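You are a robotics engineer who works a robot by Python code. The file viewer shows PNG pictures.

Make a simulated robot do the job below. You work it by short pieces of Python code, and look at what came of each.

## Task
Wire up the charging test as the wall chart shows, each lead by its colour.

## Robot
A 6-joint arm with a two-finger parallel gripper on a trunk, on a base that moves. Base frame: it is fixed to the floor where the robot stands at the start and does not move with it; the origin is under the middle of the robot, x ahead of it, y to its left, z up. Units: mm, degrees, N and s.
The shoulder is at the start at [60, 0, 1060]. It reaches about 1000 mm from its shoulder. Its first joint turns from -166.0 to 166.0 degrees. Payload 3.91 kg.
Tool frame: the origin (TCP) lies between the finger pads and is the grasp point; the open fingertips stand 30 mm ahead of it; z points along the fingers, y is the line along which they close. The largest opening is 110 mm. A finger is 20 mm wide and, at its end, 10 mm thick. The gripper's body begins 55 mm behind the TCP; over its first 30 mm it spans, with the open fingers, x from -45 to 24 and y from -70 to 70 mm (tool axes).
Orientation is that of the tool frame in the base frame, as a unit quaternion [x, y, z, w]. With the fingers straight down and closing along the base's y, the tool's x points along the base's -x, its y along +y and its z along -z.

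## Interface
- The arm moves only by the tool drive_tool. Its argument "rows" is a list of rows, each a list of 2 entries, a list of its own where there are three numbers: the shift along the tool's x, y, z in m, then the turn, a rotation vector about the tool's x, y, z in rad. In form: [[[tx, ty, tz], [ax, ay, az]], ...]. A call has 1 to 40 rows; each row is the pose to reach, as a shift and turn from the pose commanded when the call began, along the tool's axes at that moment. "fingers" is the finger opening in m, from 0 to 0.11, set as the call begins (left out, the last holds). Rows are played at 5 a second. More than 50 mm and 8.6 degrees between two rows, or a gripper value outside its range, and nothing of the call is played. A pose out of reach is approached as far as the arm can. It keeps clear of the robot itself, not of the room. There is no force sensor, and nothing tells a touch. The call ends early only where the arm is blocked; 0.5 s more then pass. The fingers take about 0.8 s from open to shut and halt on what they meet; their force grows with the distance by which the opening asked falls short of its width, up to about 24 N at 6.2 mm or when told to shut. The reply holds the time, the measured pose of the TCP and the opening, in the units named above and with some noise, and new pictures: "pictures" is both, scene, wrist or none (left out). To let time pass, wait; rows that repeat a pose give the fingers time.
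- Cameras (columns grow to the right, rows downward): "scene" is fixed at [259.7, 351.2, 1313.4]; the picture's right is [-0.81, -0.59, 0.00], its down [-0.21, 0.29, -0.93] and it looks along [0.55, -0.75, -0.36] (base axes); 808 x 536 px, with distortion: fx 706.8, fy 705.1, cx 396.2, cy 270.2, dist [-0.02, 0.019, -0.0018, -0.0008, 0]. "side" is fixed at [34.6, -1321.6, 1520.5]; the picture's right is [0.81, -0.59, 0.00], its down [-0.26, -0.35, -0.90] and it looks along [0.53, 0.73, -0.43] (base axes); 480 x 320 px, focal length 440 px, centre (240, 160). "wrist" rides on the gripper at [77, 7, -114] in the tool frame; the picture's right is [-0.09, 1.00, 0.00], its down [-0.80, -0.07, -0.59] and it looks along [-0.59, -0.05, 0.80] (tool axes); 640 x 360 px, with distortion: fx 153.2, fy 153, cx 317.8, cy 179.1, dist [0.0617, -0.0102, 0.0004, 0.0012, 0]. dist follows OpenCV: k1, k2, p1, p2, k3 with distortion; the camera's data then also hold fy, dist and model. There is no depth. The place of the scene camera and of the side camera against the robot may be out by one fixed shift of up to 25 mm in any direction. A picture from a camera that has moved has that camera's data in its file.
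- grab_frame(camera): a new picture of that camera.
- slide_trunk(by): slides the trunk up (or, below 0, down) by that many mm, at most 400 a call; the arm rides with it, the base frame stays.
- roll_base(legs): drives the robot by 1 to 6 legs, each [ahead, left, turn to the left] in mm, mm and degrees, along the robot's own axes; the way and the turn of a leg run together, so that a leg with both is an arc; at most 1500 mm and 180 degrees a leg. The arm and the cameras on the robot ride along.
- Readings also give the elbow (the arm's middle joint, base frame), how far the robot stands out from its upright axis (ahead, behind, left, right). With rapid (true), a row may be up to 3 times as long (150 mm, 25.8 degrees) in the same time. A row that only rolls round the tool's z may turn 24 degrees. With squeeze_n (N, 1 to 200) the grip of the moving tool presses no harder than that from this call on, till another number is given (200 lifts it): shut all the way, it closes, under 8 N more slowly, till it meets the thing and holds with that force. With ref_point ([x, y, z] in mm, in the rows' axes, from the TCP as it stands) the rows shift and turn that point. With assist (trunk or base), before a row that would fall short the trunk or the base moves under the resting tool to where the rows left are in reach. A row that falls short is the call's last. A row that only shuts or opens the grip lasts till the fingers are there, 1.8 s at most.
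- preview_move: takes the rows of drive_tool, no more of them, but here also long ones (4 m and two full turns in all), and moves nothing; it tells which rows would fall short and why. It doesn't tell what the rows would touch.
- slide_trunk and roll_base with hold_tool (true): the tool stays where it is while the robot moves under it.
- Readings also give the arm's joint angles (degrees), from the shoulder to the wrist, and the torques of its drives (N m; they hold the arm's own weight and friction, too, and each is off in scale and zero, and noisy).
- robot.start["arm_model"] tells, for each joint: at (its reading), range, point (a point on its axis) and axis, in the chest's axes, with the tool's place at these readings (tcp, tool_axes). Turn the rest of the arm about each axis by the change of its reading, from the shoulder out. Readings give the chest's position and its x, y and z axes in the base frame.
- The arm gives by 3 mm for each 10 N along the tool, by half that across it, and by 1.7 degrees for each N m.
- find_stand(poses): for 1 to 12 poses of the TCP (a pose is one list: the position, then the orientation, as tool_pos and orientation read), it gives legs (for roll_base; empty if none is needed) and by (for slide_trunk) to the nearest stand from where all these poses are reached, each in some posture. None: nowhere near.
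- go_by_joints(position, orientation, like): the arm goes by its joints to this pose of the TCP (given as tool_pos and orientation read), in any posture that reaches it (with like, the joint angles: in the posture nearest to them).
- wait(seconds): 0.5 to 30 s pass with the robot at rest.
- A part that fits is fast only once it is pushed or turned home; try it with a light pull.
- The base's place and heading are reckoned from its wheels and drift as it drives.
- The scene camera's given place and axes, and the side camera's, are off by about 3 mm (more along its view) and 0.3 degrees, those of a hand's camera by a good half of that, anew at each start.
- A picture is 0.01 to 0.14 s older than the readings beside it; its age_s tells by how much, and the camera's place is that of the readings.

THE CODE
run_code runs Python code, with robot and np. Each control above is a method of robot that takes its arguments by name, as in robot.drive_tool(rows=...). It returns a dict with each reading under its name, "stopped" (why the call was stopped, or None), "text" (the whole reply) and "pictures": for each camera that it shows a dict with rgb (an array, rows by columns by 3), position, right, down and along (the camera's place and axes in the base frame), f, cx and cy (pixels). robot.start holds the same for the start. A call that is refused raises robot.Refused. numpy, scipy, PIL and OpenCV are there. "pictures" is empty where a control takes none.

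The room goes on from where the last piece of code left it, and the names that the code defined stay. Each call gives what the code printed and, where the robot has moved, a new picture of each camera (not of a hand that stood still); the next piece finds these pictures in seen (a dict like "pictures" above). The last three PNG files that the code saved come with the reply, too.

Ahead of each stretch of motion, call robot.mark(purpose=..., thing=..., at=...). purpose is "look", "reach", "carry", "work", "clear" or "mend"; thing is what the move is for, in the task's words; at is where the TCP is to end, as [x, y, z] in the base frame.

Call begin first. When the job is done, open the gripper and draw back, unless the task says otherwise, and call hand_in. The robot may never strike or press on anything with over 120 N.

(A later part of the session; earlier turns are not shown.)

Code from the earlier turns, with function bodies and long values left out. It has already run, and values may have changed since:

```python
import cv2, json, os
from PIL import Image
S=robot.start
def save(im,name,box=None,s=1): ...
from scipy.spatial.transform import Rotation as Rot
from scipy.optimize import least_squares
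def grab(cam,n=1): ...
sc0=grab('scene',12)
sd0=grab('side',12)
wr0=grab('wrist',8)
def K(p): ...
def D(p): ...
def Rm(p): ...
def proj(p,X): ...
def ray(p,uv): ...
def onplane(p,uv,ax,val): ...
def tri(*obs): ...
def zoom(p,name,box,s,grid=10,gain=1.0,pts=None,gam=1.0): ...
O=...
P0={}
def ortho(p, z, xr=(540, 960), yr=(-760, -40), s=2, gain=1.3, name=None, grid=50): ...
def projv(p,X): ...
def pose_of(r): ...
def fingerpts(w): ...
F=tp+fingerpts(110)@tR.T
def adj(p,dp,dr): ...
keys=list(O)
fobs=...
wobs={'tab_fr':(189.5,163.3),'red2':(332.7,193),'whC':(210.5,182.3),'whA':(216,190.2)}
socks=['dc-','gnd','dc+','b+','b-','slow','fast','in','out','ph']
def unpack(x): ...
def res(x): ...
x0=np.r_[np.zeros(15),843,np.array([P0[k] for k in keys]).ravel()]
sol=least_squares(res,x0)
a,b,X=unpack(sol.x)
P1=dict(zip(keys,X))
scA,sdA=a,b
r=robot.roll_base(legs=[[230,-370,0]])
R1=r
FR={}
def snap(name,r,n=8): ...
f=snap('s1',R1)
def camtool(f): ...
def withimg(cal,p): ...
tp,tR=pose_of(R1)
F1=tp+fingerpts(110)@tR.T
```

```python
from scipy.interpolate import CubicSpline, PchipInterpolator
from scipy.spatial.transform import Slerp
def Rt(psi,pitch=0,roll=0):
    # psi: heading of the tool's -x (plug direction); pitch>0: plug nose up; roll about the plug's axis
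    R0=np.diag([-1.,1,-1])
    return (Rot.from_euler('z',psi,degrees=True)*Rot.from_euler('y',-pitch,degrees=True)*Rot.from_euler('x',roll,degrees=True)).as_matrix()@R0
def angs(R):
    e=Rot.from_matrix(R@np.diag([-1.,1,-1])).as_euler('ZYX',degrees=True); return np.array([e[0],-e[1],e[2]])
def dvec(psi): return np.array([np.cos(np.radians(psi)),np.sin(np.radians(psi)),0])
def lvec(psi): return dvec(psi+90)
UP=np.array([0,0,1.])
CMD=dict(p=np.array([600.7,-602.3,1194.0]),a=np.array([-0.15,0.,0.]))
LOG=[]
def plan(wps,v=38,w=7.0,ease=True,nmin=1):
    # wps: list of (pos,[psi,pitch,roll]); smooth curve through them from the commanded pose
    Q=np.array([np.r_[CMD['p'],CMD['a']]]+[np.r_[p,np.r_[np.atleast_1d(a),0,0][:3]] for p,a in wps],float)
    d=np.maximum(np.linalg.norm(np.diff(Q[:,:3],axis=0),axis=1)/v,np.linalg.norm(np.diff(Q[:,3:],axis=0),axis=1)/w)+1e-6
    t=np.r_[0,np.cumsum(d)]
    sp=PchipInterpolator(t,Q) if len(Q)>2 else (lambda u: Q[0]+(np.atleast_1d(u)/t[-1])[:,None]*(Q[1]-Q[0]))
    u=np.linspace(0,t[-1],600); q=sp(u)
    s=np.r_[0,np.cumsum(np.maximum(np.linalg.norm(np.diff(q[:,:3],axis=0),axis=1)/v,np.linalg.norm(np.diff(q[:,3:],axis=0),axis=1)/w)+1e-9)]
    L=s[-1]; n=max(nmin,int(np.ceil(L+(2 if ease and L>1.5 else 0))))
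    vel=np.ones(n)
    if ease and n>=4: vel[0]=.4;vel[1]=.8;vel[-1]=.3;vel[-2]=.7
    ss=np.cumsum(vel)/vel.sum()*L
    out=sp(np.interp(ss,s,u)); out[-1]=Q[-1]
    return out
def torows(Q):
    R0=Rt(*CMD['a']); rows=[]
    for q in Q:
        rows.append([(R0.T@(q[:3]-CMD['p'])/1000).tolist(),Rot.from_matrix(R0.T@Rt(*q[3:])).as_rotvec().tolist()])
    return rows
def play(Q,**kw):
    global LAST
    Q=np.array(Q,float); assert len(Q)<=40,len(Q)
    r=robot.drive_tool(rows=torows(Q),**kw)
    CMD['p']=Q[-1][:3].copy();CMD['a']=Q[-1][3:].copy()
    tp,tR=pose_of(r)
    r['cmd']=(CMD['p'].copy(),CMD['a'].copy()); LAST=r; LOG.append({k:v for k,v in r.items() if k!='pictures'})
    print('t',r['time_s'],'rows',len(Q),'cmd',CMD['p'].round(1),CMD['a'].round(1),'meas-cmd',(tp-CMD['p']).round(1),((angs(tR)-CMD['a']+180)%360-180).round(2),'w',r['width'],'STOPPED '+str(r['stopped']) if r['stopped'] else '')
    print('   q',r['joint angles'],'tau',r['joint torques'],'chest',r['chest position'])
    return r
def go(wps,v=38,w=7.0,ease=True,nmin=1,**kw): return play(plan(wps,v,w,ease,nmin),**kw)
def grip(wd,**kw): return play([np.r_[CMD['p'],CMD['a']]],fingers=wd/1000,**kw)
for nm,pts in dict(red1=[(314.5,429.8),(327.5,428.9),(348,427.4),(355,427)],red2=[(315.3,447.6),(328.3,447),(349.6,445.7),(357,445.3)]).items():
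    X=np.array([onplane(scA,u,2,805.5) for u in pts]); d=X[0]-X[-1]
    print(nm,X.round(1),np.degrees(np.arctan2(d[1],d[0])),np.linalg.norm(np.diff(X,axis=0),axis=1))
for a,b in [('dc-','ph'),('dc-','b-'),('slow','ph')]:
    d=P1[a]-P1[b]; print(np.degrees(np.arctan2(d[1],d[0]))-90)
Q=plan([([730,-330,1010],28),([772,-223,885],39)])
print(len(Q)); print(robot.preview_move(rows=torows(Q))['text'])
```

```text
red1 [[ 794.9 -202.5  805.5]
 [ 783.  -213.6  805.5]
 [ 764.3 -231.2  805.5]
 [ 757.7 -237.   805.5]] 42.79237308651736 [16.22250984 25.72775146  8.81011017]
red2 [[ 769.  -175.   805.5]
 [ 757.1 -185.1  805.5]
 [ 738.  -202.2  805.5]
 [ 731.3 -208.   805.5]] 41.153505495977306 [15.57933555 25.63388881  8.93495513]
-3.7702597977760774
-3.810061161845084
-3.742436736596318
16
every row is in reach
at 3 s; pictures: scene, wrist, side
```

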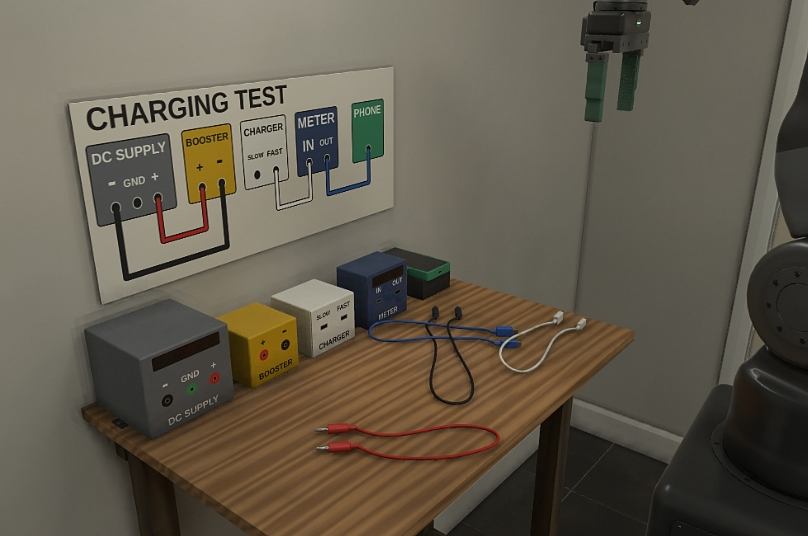

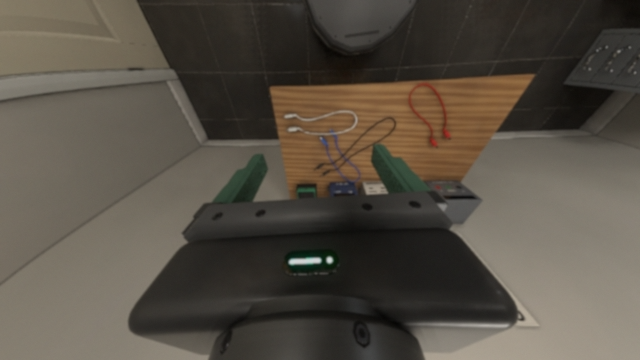

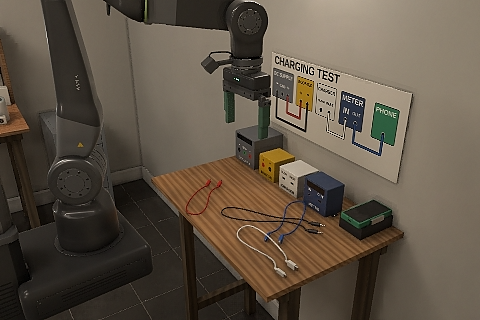

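```python
robot.mark(purpose='reach',thing='red lead, first plug',at=[773,-223,831])
r=go([([735,-320,1000],32),([772.5,-223.5,862],42)],fingers=0.030)
f=snap('s2',r); print(camtool(f))
tp,tR=pose_of(r); F2=tp+fingerpts(30)@tR.T
zoom(f['sc'],'a.png',(290,340,400,460),9,10,1.4,pts=projv(scA,F2))
zoom(f['sd'],'b.png',(185,135,245,200),14,10,1.4,pts=projv(sdA,F2))
zoom(f['wr'],'c.png',(240,90,420,210),8,10,1.2,pts=projv(f['wr'],np.r_[F2,[[794.9,-202.5,805.5],[783,-213.6,805.5],[764.3,-231.2,805.5],[769,-175,805.5],[757.1,-185.1,805.5],[738,-202.2,805.5]]]))
```

```text
t 7.3 rows 17 cmd [ 772.5 -223.5  862. ] [42.  0.  0.] meas-cmd [-2.2  2.2  1.5] [ 0.2  -0.02  0.26] w 30.0 
   q [-24.6, 50.5, 0.0, 88.2, 0.1, 41.3, -17.6] tau [-0.27, -23.93, -0.35, -3.94, -0.6, 0.03, -0.02] chest [227.6, -371.8, 1060.6]
(array([  78.83,    7.42, -115.33]), array([[-0.0876,  0.9961,  0.0047],
       [-0.7997, -0.0675, -0.5966],
       [-0.594 , -0.056 ,  0.8025]]))
at 7 s; pictures: scene, wrist, side, a.png, b.png, c.png
```

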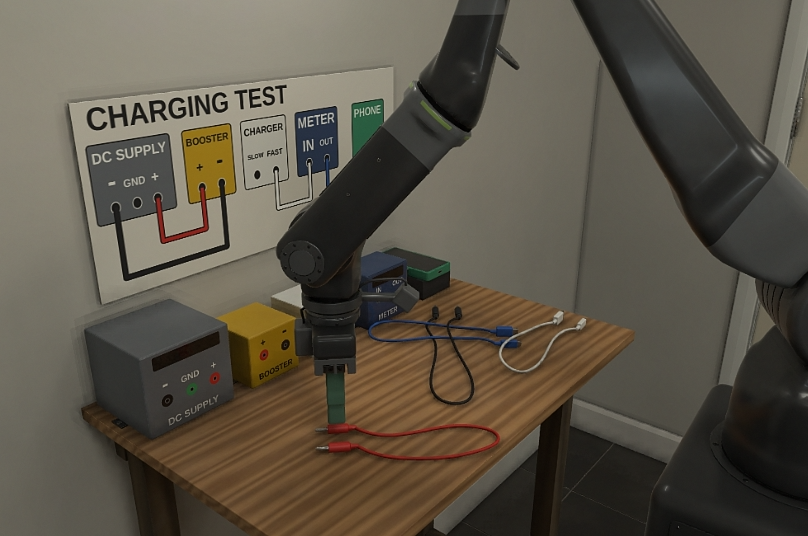

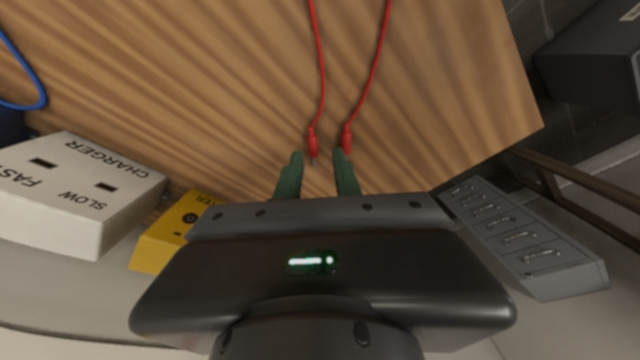

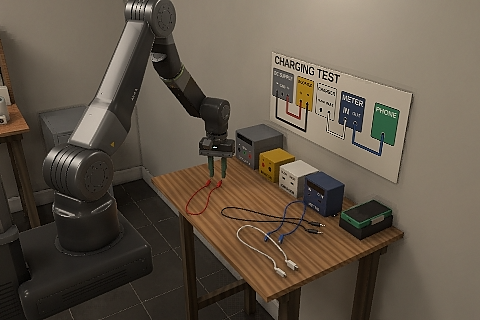

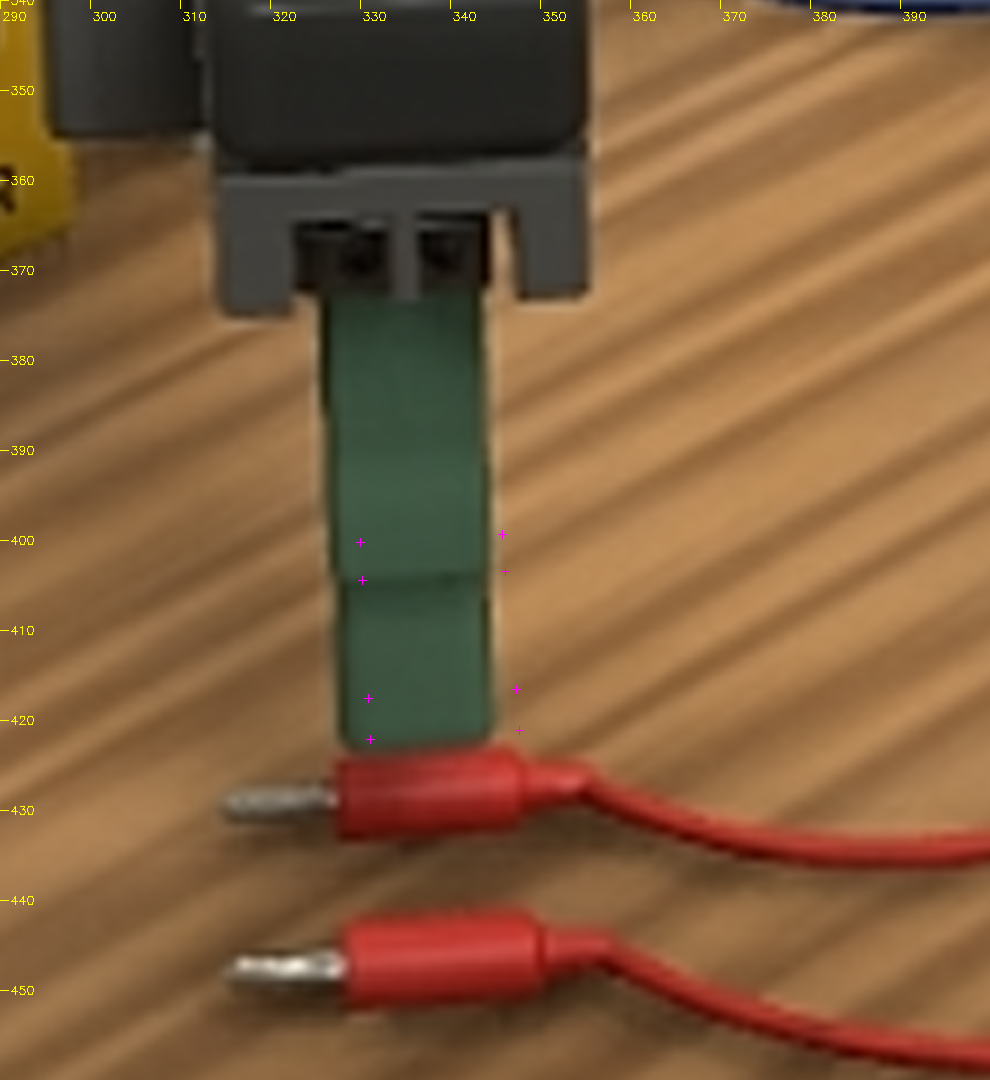

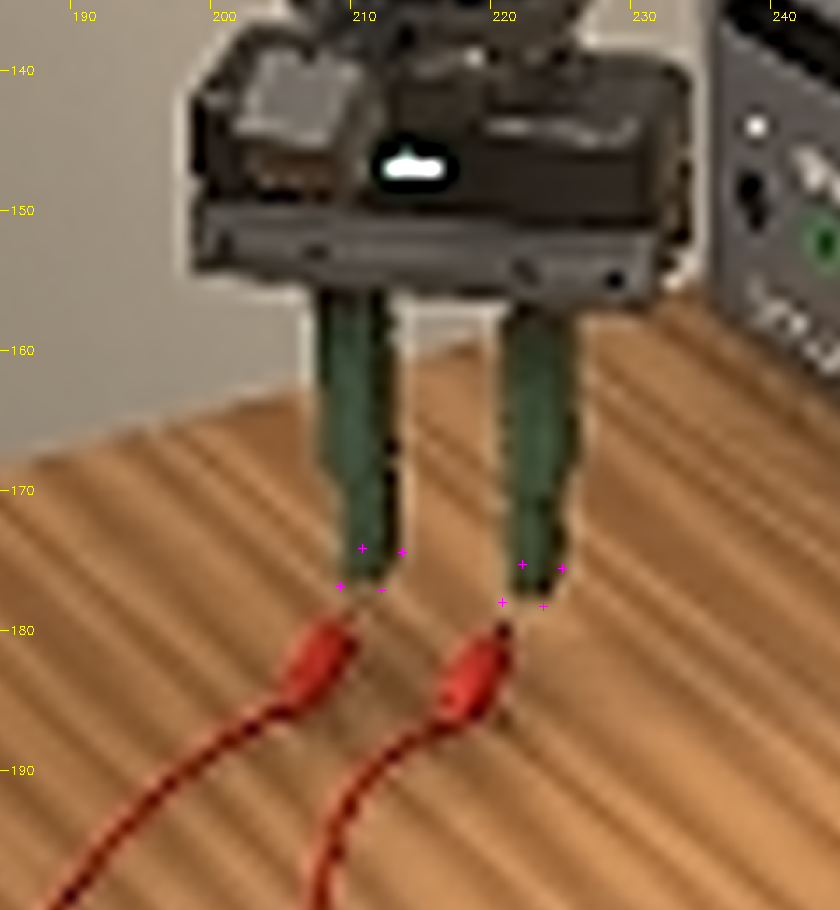

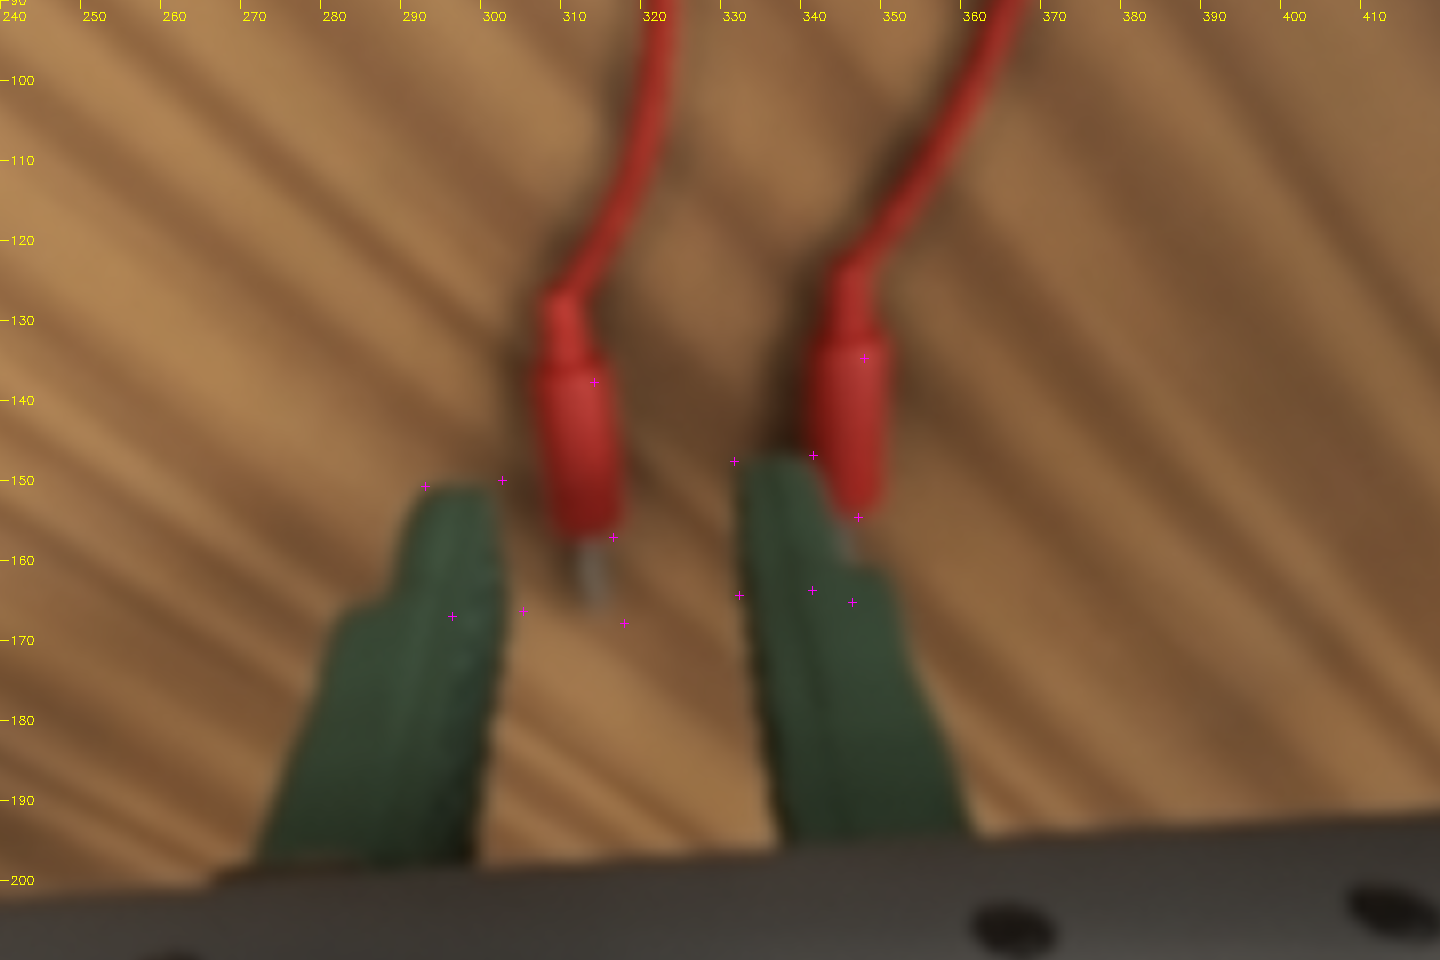

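```python
def blob(p,uv,rad=5,ch=None,sign=-1,thr=.35):
    im=p['f32']; g=im.mean(2) if ch is None else im@np.array(ch,float)
    u,v=uv
    for it in range(4):
        u0,v0=int(round(u)),int(round(v)); R=int(rad)+2
        sub=g[v0-R:v0+R+1,u0-R:u0+R+1]*sign
        yy,xx=np.mgrid[v0-R:v0+R+1,u0-R:u0+R+1]; rr=np.hypot(xx-u,yy-v)
        bg=np.median(sub[(rr>rad-.5)&(rr<rad+1.5)]); s=(sub-bg)*(rr<=rad)
        w=np.clip(s-thr*s.max(),0,None); u=(w*xx).sum()/w.sum(); v=(w*yy).sum()/w.sum()
    return np.array([u,v]).round(2)
for k,rad in dict(slow=6,fast=6,out=4.5,ph=3).items(): print(k,blob(sc0,O[k][0],rad),O[k][0])
print('in',blob(sc0,O['in'][0],3.5))
for k,rad,ch,sg in [('dc-',8,None,-1),('gnd',8,[-.5,1,-.5],1),('dc+',8,[1,-.5,-.5],1),('b+',7,[0,1,0],-1),('b-',7,None,-1)]:
    print(k,blob(sc0,O[k][0],rad,ch,sg,.3),blob(sc0,O[k][0],2.2,[1,1,0],-1),O[k][0])
w2=FR['s2']['wr']
print(blob(w2,(106,187),14),blob(w2,(42,163),18),blob(w2,(190,218),11))
pts=projv(w2,np.array([P1[k]-[.5,4.4,0] for k in keys]))
zoom(w2,'a.png',(0,110,240,290),6,10,1.2,pts=pts)
zoom(sc0,'b.png',(155,365,230,412),18,5,1.5)
```

```text
slow [323.46 326.32] (323.7, 326.1)
fast [343.45 316.86] (343.6, 316.9)
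out [397.12 291.22] (396.9, 291.4)
ph [439.36 271.33] (439.6, 271.3)
in [378.27 300.25]
dc- [166.82 400.09] [166.95 400.4 ] (166.8, 400.2)
gnd [191.3  388.56] [191.5  388.72] (191.5, 388.7)
dc+ [214.32 377.69] [214.5  377.81] (214.5, 377.7)
b+ [263.51 354.55] [263.61 354.65] (263.7, 354.5)
b- [284.96 344.38] [285.  344.7] (285, 344.3)
[105.9  186.86] [ 42.9  162.92] [189.64 217.81]
Traceback (most recent call last):
  File "code11", line 19, in <module>
    zoom(w2,'a.png',(0,110,240,290),6,10,1.2,pts=pts)
    ~~~~^^^^^^^^^^^^^^^^^^^^^^^^^^^^^^^^^^^^^^^^^^^^^
  File "code2", line 50, in zoom
    cv2.drawMarker(o,(int(round((u-x0)*s)),int(round((v-y0)*s))),(255,0,255),cv2.MARKER_CROSS,9,1)
    ~~~~~~~~~~~~~~^^^^^^^^^^^^^^^^^^^^^^^^^^^^^^^^^^^^^^^^^^^^^^^^^^^^^^^^^^^^^^^^^^^^^^^^^^^^^^^^
cv2.error: OpenCV(4.12.0) :-1: error: (-5:Bad argument) in function 'drawMarker'
> Overload resolution failed:
>  - Can't parse 'position'. Sequence item with index 0 has a wrong type
>  - Can't parse 'position'. Sequence item with index 0 has a wrong type
at 7 s; pictures: none, as the robot has not moved
```

```python
_zoom=zoom
def zoom(p,name,box,s,grid=10,gain=1.0,pts=None,gam=1.0,lines=None):
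    if pts is not None: pts=[q for q in pts if box[0]<=q[0]<=box[2] and box[1]<=q[1]<=box[3]]
    o=_zoom(p,None,box,s,grid,gain,pts,gam)
    for L in (lines or []):
        L=np.clip((np.array(L)-box[:2])*s,-1e4,1e4)
        cv2.polylines(o,[np.round(L*16).astype(np.int32)],False,(0,255,255),1,cv2.LINE_AA,4)
    if name: Image.fromarray(o).save(name)
    return o
for k,uv in dict(slow=(323.5,326.3),fast=(343.45,316.86),out=(397.1,291.25),ph=(439.4,271.33),**{'in':(378.3,300.25),'dc-':(166.9,400.2),'gnd':(191.4,388.65),'dc+':(214.4,377.75),'b+':(263.55,354.6),'b-':(285,344.5)}).items():
    O[k]=(uv,O[k][1])
CT=np.mean([camtool(FR[k])[0] for k in FR],0); CR=Rot.from_matrix([camtool(FR[k])[1] for k in FR]).mean().as_matrix()
print(CT,CR)
pts=projv(w2,np.array([P1[k]-[.5,4.4,0] for k in keys]))
zoom(w2,'a.png',(0,110,240,290),6,10,1.2,pts=pts)
zoom(FR['s1']['wr'],'b.png',(285,170,490,205),8,10,1.8)
zoom(sc0,'c.png',(155,365,230,412),18,5,1.5)
```

```text
[  78.70333333    6.87666667 -115.26666667] [[-0.08895838  0.99603008  0.00323951]
 [-0.80034604 -0.06954447 -0.59549121]
 [-0.59290187 -0.05556667  0.80335529]]
at 7 s; pictures: a.png, b.png, c.png
```

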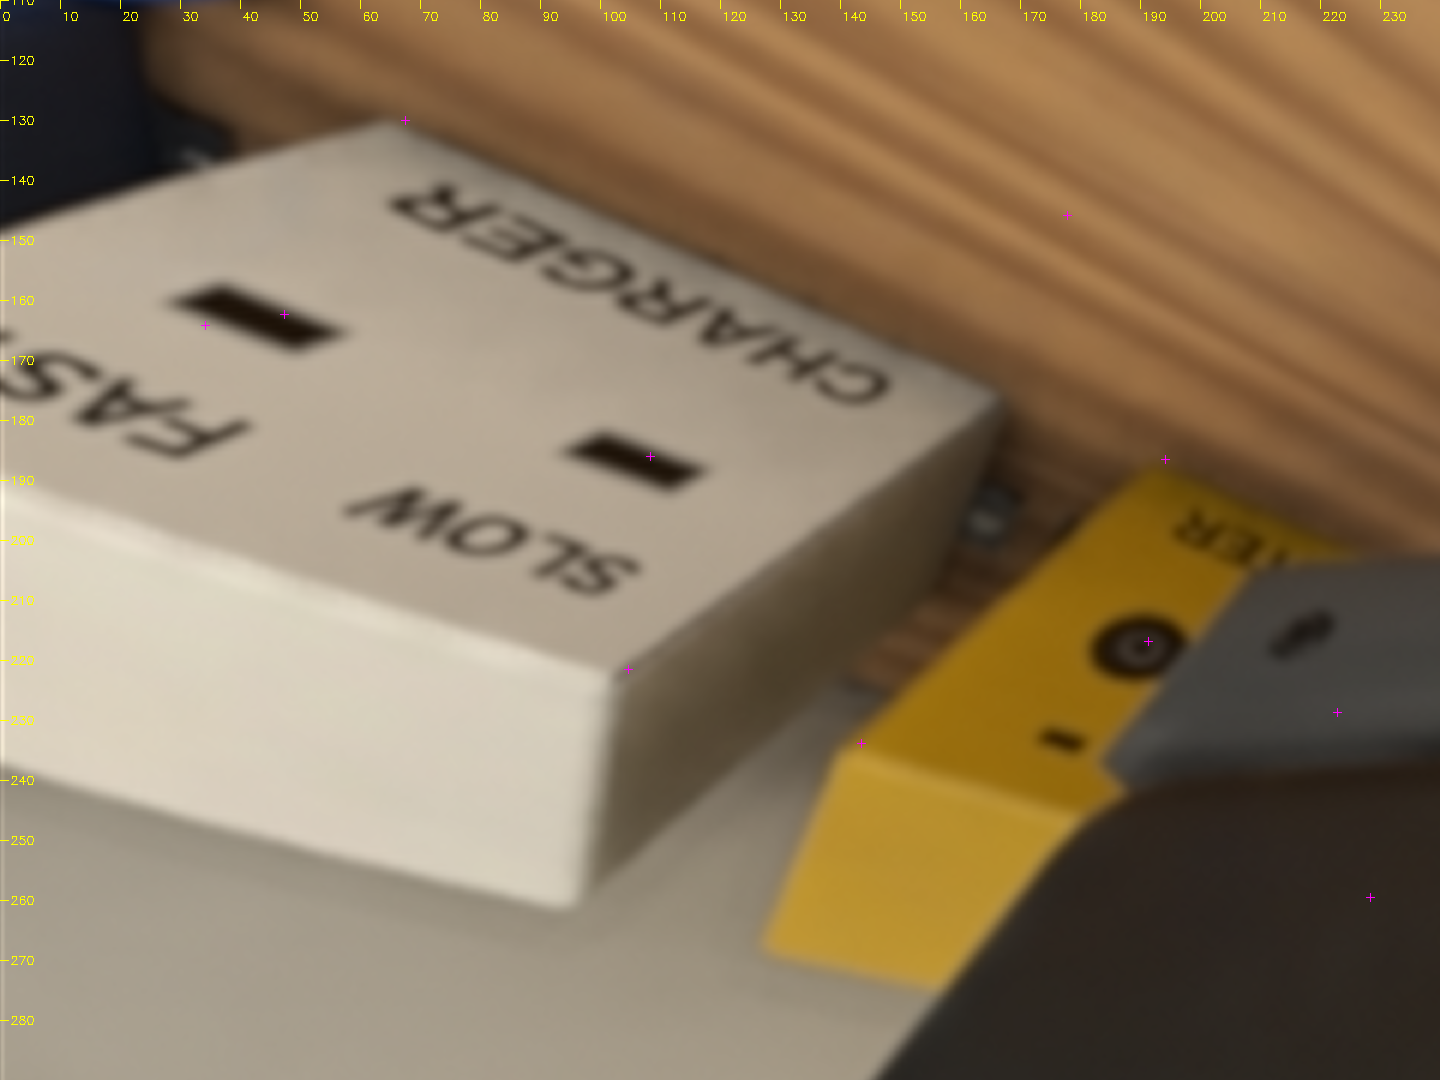

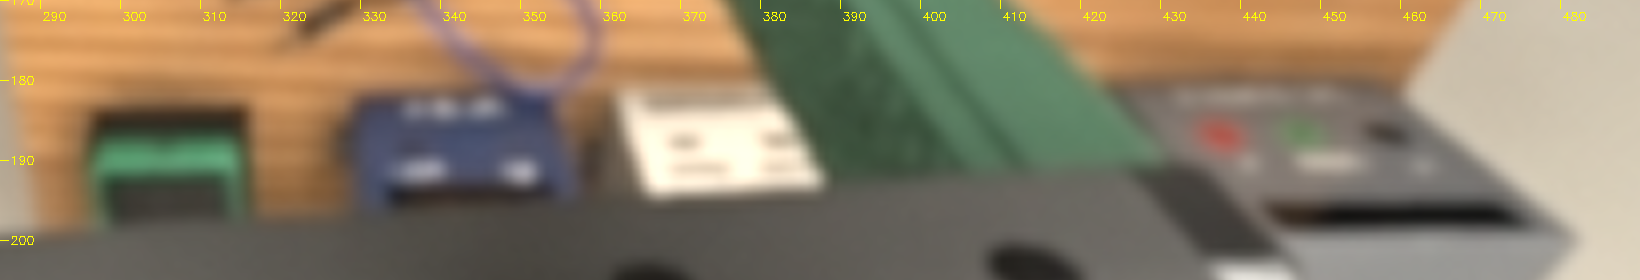

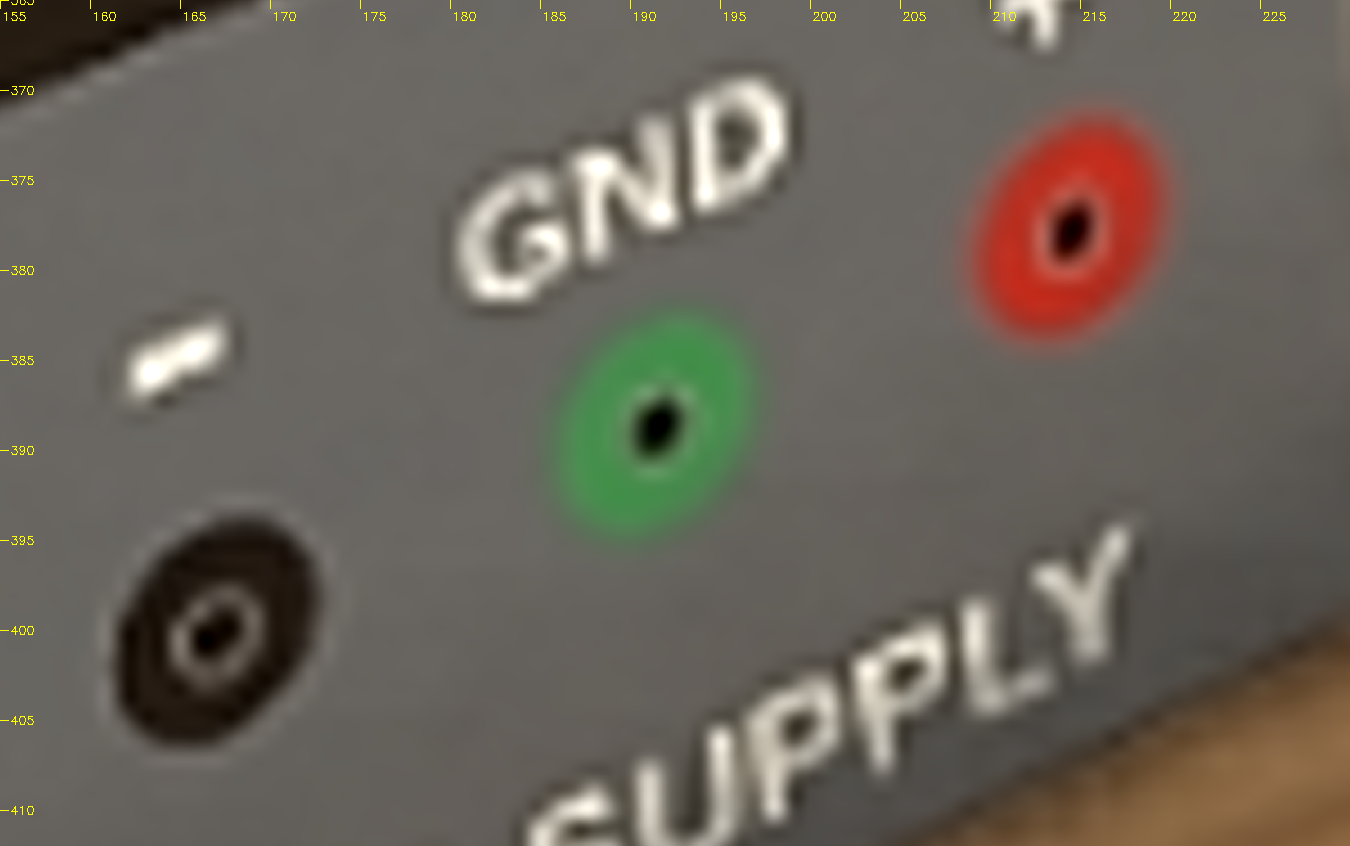

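```python
# observations: (frame, cam, point, uv, sigma).  point: name in world, or tuple = tool-frame point
OB=[]
for k in keys:
    s=.2 if k in socks else .8
    OB+= [('s0','sc',k,O[k][0],s),('s0','sd',k,O[k][1],max(s,.3))]
for k,uv in wobs.items():
    if k!='tab_fr': OB.append(('s0','wr',k,uv,.8))
def FT(w,sy,t=10,x=0): return (x,sy*(w/2+t),30)
OB+=[('s0','sc',FT(110,1),(708,223.6),.8),('s0','sc',FT(110,-1,1),(743.5,188.6),1.2),('s0','sd',FT(110,-1),(95.7,112.4),.5),('s0','sd',FT(110,1,1),(79.5,100.3),.5),
 ('s1','sc',FT(110,1),(591.7,121),.6),('s1','sc',FT(110,-1,1),(623.7,110),.6),('s1','sd',FT(110,-1),(264,138.1),.5),('s1','sd',FT(110,1,1),(230.8,121.8),.5),
 ('s2','sc',FT(30,1),(336.2,423),.5),('s2','sd',FT(30,1,5,9),(211,176.5),.4),('s2','sd',FT(30,-1,5,9),(222.8,177.6),.4),
 ('s2','wr',FT(30,1,5.3,9.5),(337,146.7),.4),('s2','wr',FT(30,-1,5.3,9.5),(296.4,150.3),.4),
 ('s1','wr',FT(110,1,5.3,9.5),(377.8,143.2),.5),('s1','wr',FT(110,-1,5.3,9.5),(257.8,153.3),.5),
 ('s2','wr','slow',(105.9,186.86),.3),('s2','wr','fast',(42.9,162.92),.4),('s2','wr','b-',(189.5,218),.3),('s2','wr','c_top_l',(101.7,222),1),('s2','wr','b_top_r',(139.5,234.5),1),('s2','wr','c_bot_r',(64,129.5),1.2),('s2','wr','b_bot_r',(192,186.8),1),
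 ('s2','wr','red1',(312.3,146.6),.6),('s2','wr','red2',(345.9,143.8),.7),
 ('s1','wr','dc+',(437.5,186.9),.3),('s1','wr','gnd',(447.7,186.5),.4),('s1','wr','dc-',(458,186.5),.3),('s1','wr','fast',(370.5,187.7),.3),('s1','wr','ph',(305.3,188.3),.5),
 ('s1','wr','red1',(433.5,142.3),.5),('s1','wr','red2',(446.2,133.8),.5),('s1','wr','whC',(288.3,115.8),.6),('s1','wr','whA',(292,129),.6),('s1','wr','blueA',(323.7,141.3),.6),('s1','wr','blk1',(325.4,172.4),.7),('s1','wr','blk2',(319,166),.7)]
PTS={k:P1[k].copy() for k in keys}
def rv(d): return Rot.from_rotvec(np.radians(d)).as_matrix()
def rawpose(fr):
    f=FR[fr]; w=f['wr']; R=Rm(w).T@CR; p=w['position']-R@CT
    tp,tR=pose_of(f['r']); return (p+tp)/2,Rot.from_matrix([R,tR]).mean([.75,.25]).as_matrix()
def wristcam(p,R,cal=None):
    cal=CAL['wr'] if cal is None else cal
    q={k:wr0[k] for k in('f','fy','cx','cy','dist')}; q['position']=p+R@(CT+cal[:3]); M=CR@rv(cal[3:]).T@R.T
    q['right'],q['down'],q['along']=M; return q
CAL=dict(wr=np.zeros(6)); FC={}
def bundle(verbose=True):
    global scA,sdA
    frs=sorted({o[0] for o in OB}); pk=sorted({o[2] for o in OB if isinstance(o[2],str)})
    raw={k:rawpose(k) for k in frs}
    groups={}
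    for o in OB: groups.setdefault((o[0],o[1]),[]).append(o)
    n0=24
    def un(x):
        a=adj(sc0,x[:3]+x[3:6],x[6:9]); b=adj(sd0,x[:3]+x[9:12],x[12:15])
        fc=x[n0:n0+6*len(frs)].reshape(-1,6); X=dict(zip(pk,x[n0+6*len(frs):].reshape(-1,3)))
        T={k:(raw[k][0]+c[:3],rv(c[3:])@raw[k][1]) for k,c in zip(frs,fc)}
        return a,b,fc,X,T
    def res(x,show=False):
        a,b,fc,X,T=un(x)
        r=[x[:3]/15,x[3:6]/2.5,x[6:9]/.25,x[9:12]/2.5,x[12:15]/.25,x[15:18]/1.5,x[18:21]/.25]
        for k,c in zip(frs,fc): r.append(c/(np.array([4,4,.6,.1,.1,.4]) if k=='s0' else np.array([.6,.6,.6,.1,.1,.1])))
        for (fr,cam),L in groups.items():
            p,R=T[fr]; c=a if cam=='sc' else b if cam=='sd' else wristcam(p,R,x[15:21])
            Y=np.array([X[o[2]] if isinstance(o[2],str) else p+R@np.array(o[2]) for o in L])
            e=projv(c,Y)-np.array([o[3] for o in L]); s=np.array([o[4] for o in L])[:,None]
            r.append((e/s).ravel())
            if show:
                for o,ee in zip(L,e):
                    if np.abs(ee).max()>2*o[4]: print('  big',o[:3],ee.round(2))
        Sx=np.array([X[k] for k in socks]); r.append((Sx[:,2]-x[21])/.15); r.append((Sx@dvec(x[22])-x[23])/.25)
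        return np.concatenate(r)
    x0=np.r_[CAL.get('x',np.r_[15,-5,0,np.zeros(18),843.5,-3.7,952]),np.array([FC.get(k,np.zeros(6)) for k in frs]).ravel(),np.array([PTS[k] for k in pk]).ravel()]
    sol=least_squares(res,x0,loss='soft_l1',f_scale=2,x_scale='jac'); x=sol.x
    scA,sdA,fc,X,T=un(x); PTS.update(X); FC.update(zip(frs,fc)); CAL['x']=x[:n0].copy(); CAL['wr']=x[15:21].copy(); CAL['T']=T
    if verbose:
        np.set_printoptions(suppress=True,linewidth=160)
        print('cost',round(sol.cost,1),'n',len(OB)); print('sc',(x[:3]+x[3:6]).round(2),x[6:9].round(2),'sd',(x[:3]+x[9:12]).round(2),x[12:15].round(2),'wr',x[15:21].round(2),'z,psi,d',x[21:24].round(2))
        for k in frs[-5:]: print(k,FC[k].round(2))
        res(x,True)
bundle()
for k in keys: print(k,PTS[k].round(1))
```

```text
cost 22.6 n 107
sc [14.02 -8.7  -0.67] [ 0.11  0.12 -0.29] sd [15.88 -8.48  2.16] [ 0.04 -0.09 -0.04] wr [-1.72  1.    1.72 -0.02  0.01  0.01] z,psi,d [844.41  -3.7  950.51]
s0 [-1.25 -2.64  0.02 -0.04 -0.01 -0.17]
s1 [-0.04  0.21  0.12  0.05 -0.02  0.02]
s2 [ 0.05 -0.14 -0.14 -0.05  0.01  0.  ]
dc- [ 945.7 -105.2  844.4]
gnd [ 943.4 -141.2  844.4]
dc+ [ 941.1 -177.   844.4]
b+ [ 935.6 -260.7  844.4]
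b- [ 933.1 -300.8  844.4]
slow [ 928.  -378.4  844.4]
fast [ 925.1 -422.2  844.4]
in [ 919.8 -505.5  844.4]
out [ 916.6 -554.1  844.4]
ph [ 908.8 -675.5  844.4]
tab_fr [ 565.4 -736.6  797.7]
dc_top_fr [ 937.2 -202.9  913.6]
dc_top_fl [949.2 -78.7 912.5]
dc_bot_r [ 939.6 -203.9  800.9]
b_top_r [ 932.3 -325.1  877.9]
b_top_l [ 936.7 -236.5  878.9]
b_bot_r [ 931.9 -324.2  801.1]
c_top_l [ 929.8 -354.1  877.1]
c_top_r [ 924.6 -447.5  878.2]
c_bot_r [ 925.1 -448.1  800.6]
m_top_l [ 920.9 -479.   894.3]
m_top_r [ 914.7 -578.8  894.1]
m_bot_r [ 915.5 -580.1  802.5]
p_top_l [ 913.2 -641.6  853.1]
p_top_r [ 909.5 -710.8  852.1]
p_bot_r [ 912.7 -718.8  799.7]
blk1 [ 863.6 -592.6  806.6]
blk2 [ 831.5 -614.8  806.3]
blueA [ 732.  -591.6  808.8]
blueC [ 706.7 -560.5  805.4]
whA [ 681.8 -691.2  808. ]
whC [ 641.7 -695.2  806.1]
red1 [ 773.7 -225.7  805.9]
red2 [ 747.2 -196.6  805.8]
at 7 s; pictures: none, as the robot has not moved
```

```python
def anchor(fr,ang=True):
    p,R=CAL['T'][fr] if fr in CAL['T'] else rawpose(fr)
    a=angs(R); a[0]+=360*np.round((CMD['a'][0]-a[0])/360)
    print('anchor',(p-CMD['p']).round(2),(a-CMD['a']).round(2))
    CMD['p']=p.copy()
    if ang: CMD['a']=a
anchor('s2')
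r=go([([773,-226.4,846],42.8),([773,-226.4,831.3],42.8)],v=12)
r=grip(0)
f=snap('s3',r); print(rawpose('s3')[0],angs(rawpose('s3')[1]),camtool(f)[0])
def circ(c,ax,r,n=24):
    ax=ax/np.linalg.norm(ax); u=np.cross(ax,UP); u/=np.linalg.norm(u); v=np.cross(u,ax)
    t=np.linspace(0,2*np.pi,n+1)[:,None]; return c+r*(np.cos(t)*u+np.sin(t)*v)
def cams(fr):
    f=FR[fr]; p,R=CAL['T'][fr] if fr in CAL['T'] else rawpose(fr)
    w=wristcam(p,R); return withimg(scA,f['sc']),withimg(sdA,f['sd']),withimg(w,f['wr']),p,R
def view(fr,X,pts=None,lines=None,half=(32,20,40),out=720,gain=(1.4,1.4,1.3),name='a.png',which=(0,2),gam=1.0):
    C=cams(fr)[:3]; ims=[]
    for i in which:
        c=C[i]; u=projv(c,X)[0]; h=half[i]; s=max(1,out//(2*h)); b=(int(u[0])-h,int(u[1])-h,int(u[0])+h,int(u[1])+h)
        o=zoom(c,None,b,s,5 if h<26 else 10,gain[i],pts=None if pts is None else projv(c,np.array(pts)),lines=None if lines is None else [projv(c,L) for L in lines],gam=gam)
        t=np.zeros((out,o.shape[1],3),np.uint8); t[:o.shape[0]]=o[:out]; ims.append(t); print('  cam',i,'box',b,'s',s,'xoff',sum(m.shape[1] for m in ims[:-1]))
    Image.fromarray(np.hstack(ims)).save(name)
p,R=rawpose('s3'); view('s3',p+R@[0,0,25],pts=[p+R@[x,0,25.3] for x in(-30,-14,12,21)],half=(30,20,40))
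```

```text
anchor [-2.29  2.24  1.45] [ 0.26 -0.02  0.16]
t 8.7 rows 5 cmd [ 773.  -226.4  831.3] [42.8  0.   0. ] meas-cmd [ 0.6 -0.7 -0.3] [-0.09 -0.17  0.19] w 30.0 
   q [-23.8, 54.2, 0.0, 87.8, 0.1, 38.0, -18.9] tau [-0.78, -24.21, 0.09, -3.43, -0.59, -0.13, -0.03] chest [227.7, -371.7, 1060.6]
t 9.7 rows 1 cmd [ 773.  -226.4  831.3] [42.8  0.   0. ] meas-cmd [ 0.7 -0.7 -0.2] [-0.09 -0.21  0.08] w 10.7 
   q [-23.9, 54.3, 0.0, 87.7, 0.1, 38.1, -18.8] tau [-1.01, -24.5, 0.61, -3.32, -0.55, 0.0, 0.04] chest [227.7, -371.7, 1060.6]
[ 773.53851025 -226.25649493  831.10044279] [42.80174353 -0.21742841  0.23551364] [  77.8     7.76 -115.3 ]
  cam 0 box (307, 397, 367, 457) s 12 xoff 0
  cam 2 box (277, 119, 357, 199) s 9 xoff 720
at 10 s; pictures: scene, wrist, side, a.png
```

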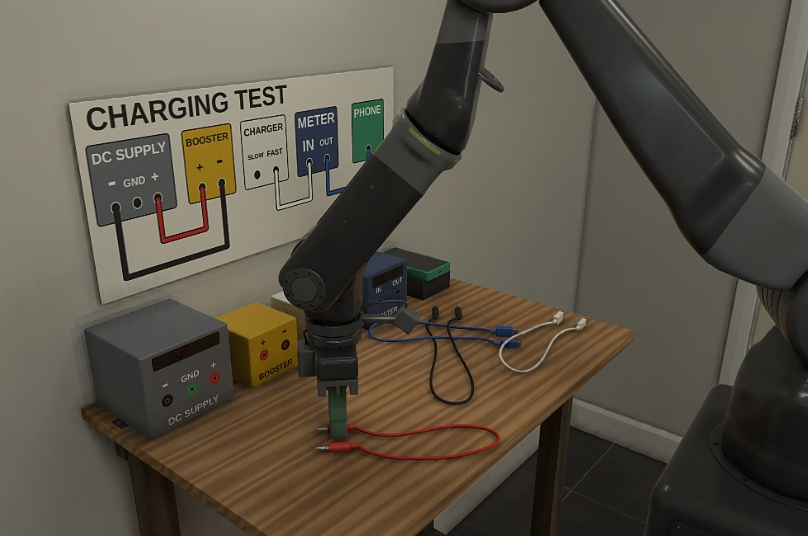

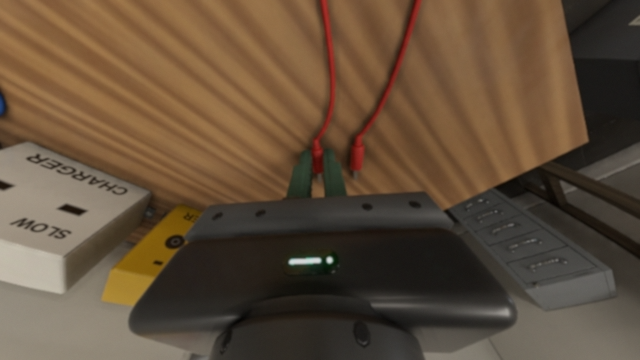

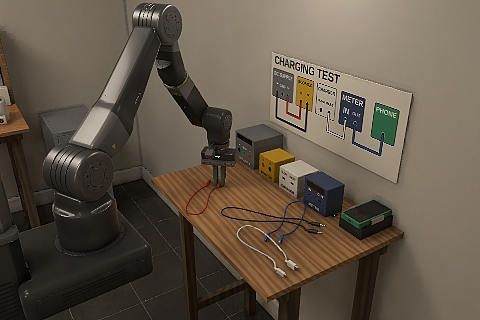

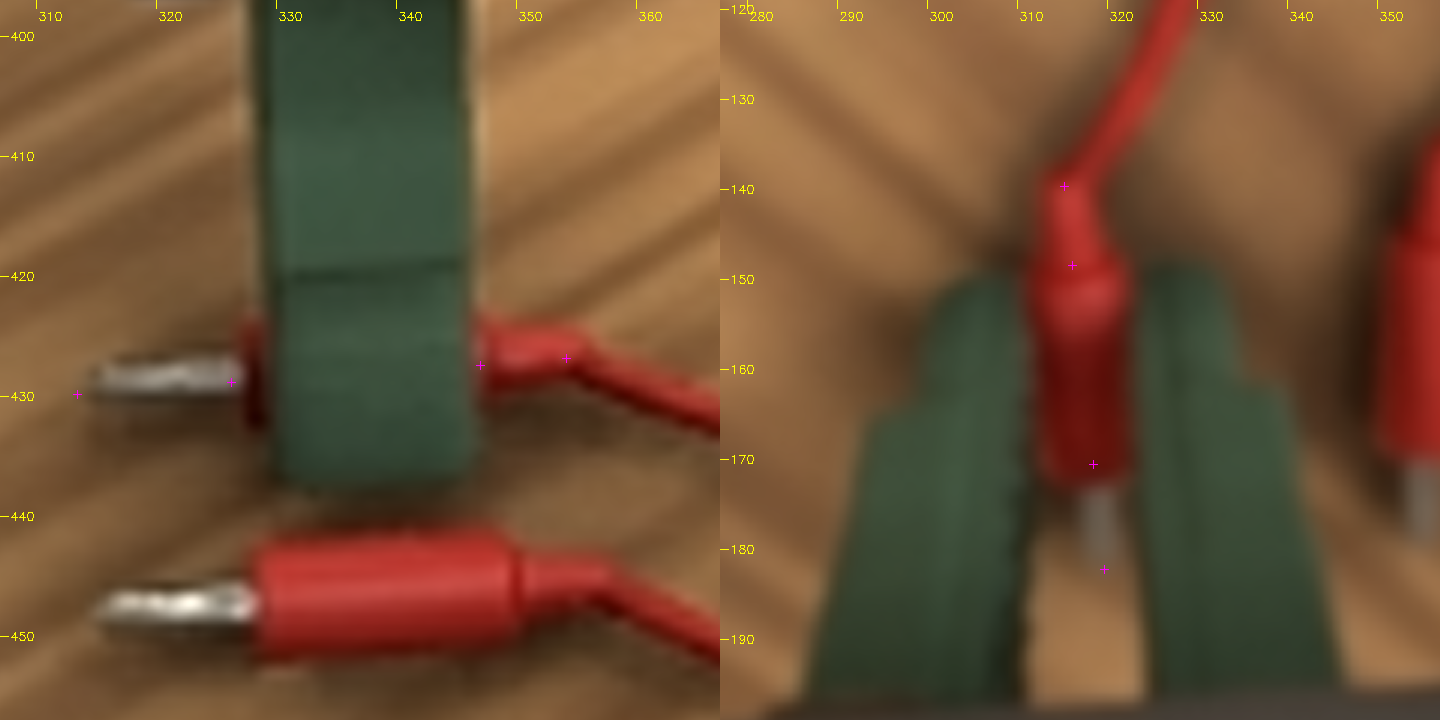

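```python
PSI=-3.7
def tcp_for(sock,tip,gap,a=(PSI,0,0),off=(0,0)):
    return PTS[sock]-gap*dvec(PSI)+off[0]*lvec(PSI)+off[1]*UP-Rt(*a)@np.array(tip)
tip=np.array([-29,0,24.3])
T=tcp_for('b+',tip,6)
robot.mark(purpose='carry',thing='red lead to BOOSTER +',at=tcp_for('b+',tip,-16).tolist())
r=go([([782,-226,860],36),(T-25*dvec(PSI)+[0,0,4],0),(T,PSI)],v=25)
f=snap('s4',r); p,R=rawpose('s4'); print(p,angs(R),camtool(f)[0])
view('s4',PTS['b+']-8*dvec(PSI),pts=[p+R@(tip+[x,0,0]) for x in(0,16,42,51)]+[PTS['b+'],PTS['b-']],half=(24,20,30))
view('s4',PTS['b+']-8*dvec(PSI),half=(15,12,15),which=(0,1,2),out=480,name='b.png',gain=(1.6,1.6,1.7))
```

```text
t 12.1 rows 10 cmd [ 900.7 -258.4  868.7] [-3.7  0.   0. ] meas-cmd [ 0.6 -2.   1.8] [-0.2   0.34  0.24] w 10.7 
   q [-16.2, 60.0, 0.0, 64.0, 0.1, 55.6, 20.1] tau [-1.23, -28.46, 0.28, -5.34, -0.8, -0.07, 0.0] chest [230.4, -371.8, 1059.7]
[ 901.75999561 -260.58418227  869.45286876] [-3.88767044  0.20086053  0.33835553] [  77.41    6.28 -113.43]
  cam 0 box (243, 332, 291, 380) s 15 xoff 0
  cam 2 box (291, 149, 351, 209) s 12 xoff 720
  cam 0 box (252, 341, 282, 371) s 16 xoff 0
  cam 1 box (248, 153, 272, 177) s 20 xoff 480
  cam 2 box (306, 164, 336, 194) s 16 xoff 960
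at 12 s; pictures: scene, wrist, side, a.png, b.png
```

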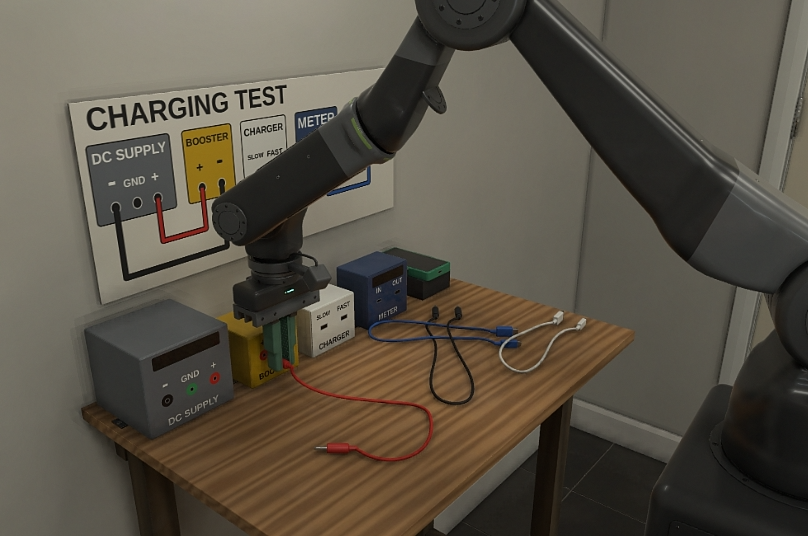

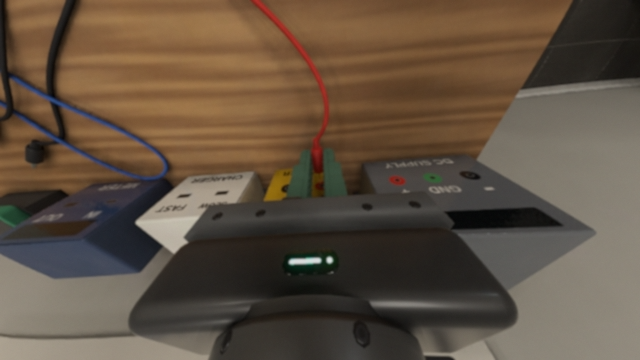

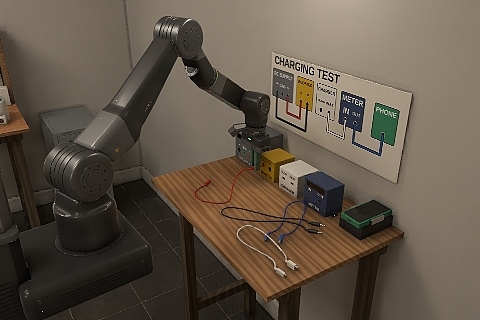

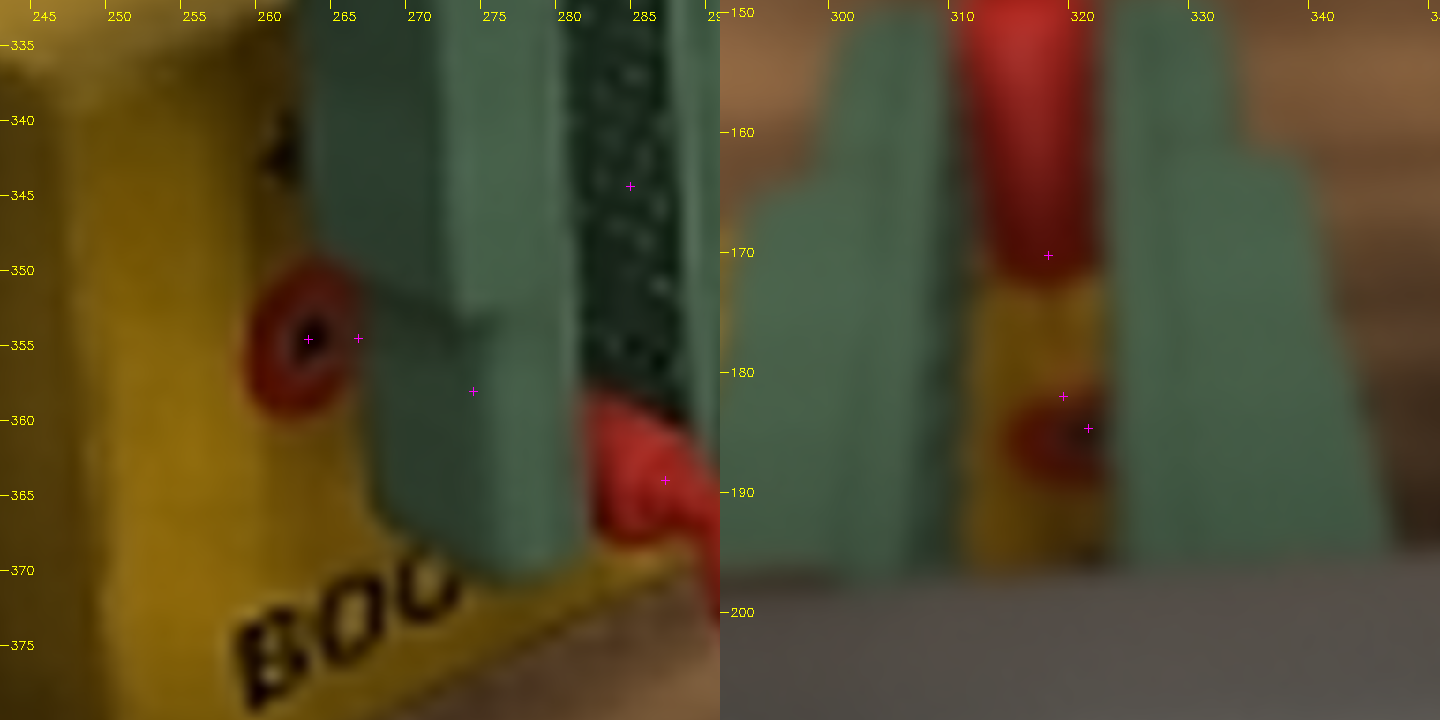

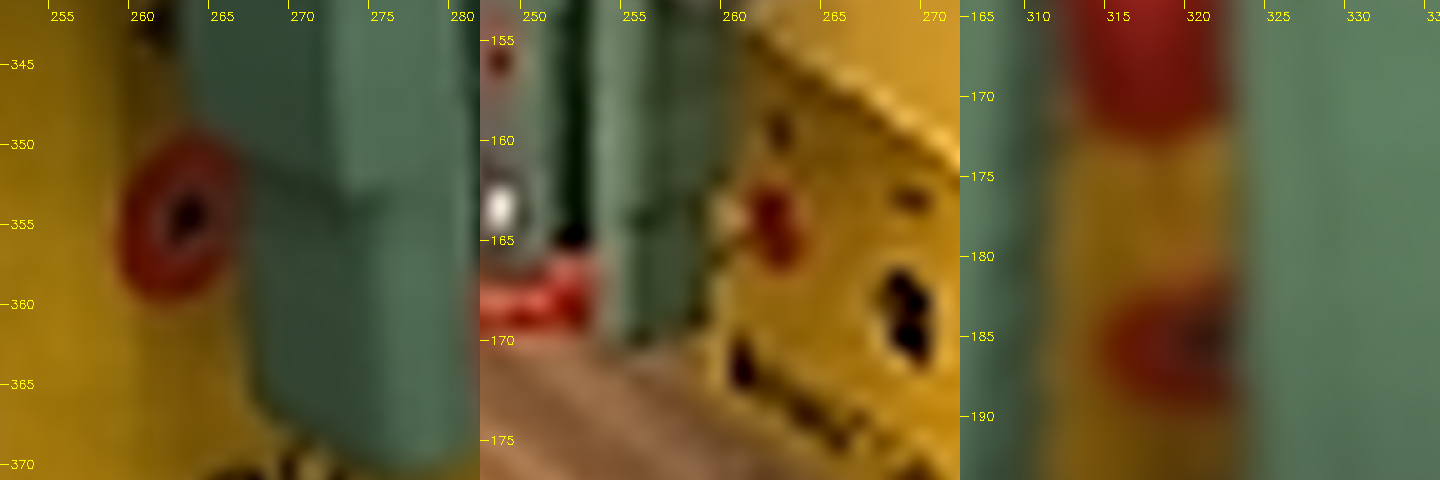

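```python
c0,c1,c2,p,R=cams('s4')
Xs=np.array([PTS[k] for k in socks])
zoom(c2,'a.png',(350,145,510,210),9,10,1.3,pts=projv(c2,Xs))
zoom(c2,'b.png',(0,160,300,250),5,10,1.5,pts=projv(c2,Xs))
def boxlines(lo,hi):
    import itertools
    V=np.array(list(itertools.product(*zip(lo,hi))),float)
    return [V[[i,j]] for i in range(8) for j in range(i) if (V[i]!=V[j]).sum()==1]
w=10.7
L=boxlines((-10,w/2,7),(10,w/2+10,30))+boxlines((-10,-w/2-10,7),(10,-w/2,30))+boxlines((-24,-60,-75),(24,60,-55))
zoom(c0,'c.png',(225,260,335,380),9,10,1.6,lines=[projv(c0,p+l@R.T) for l in L])
```

```text
at 12 s; pictures: a.png, b.png, c.png
```

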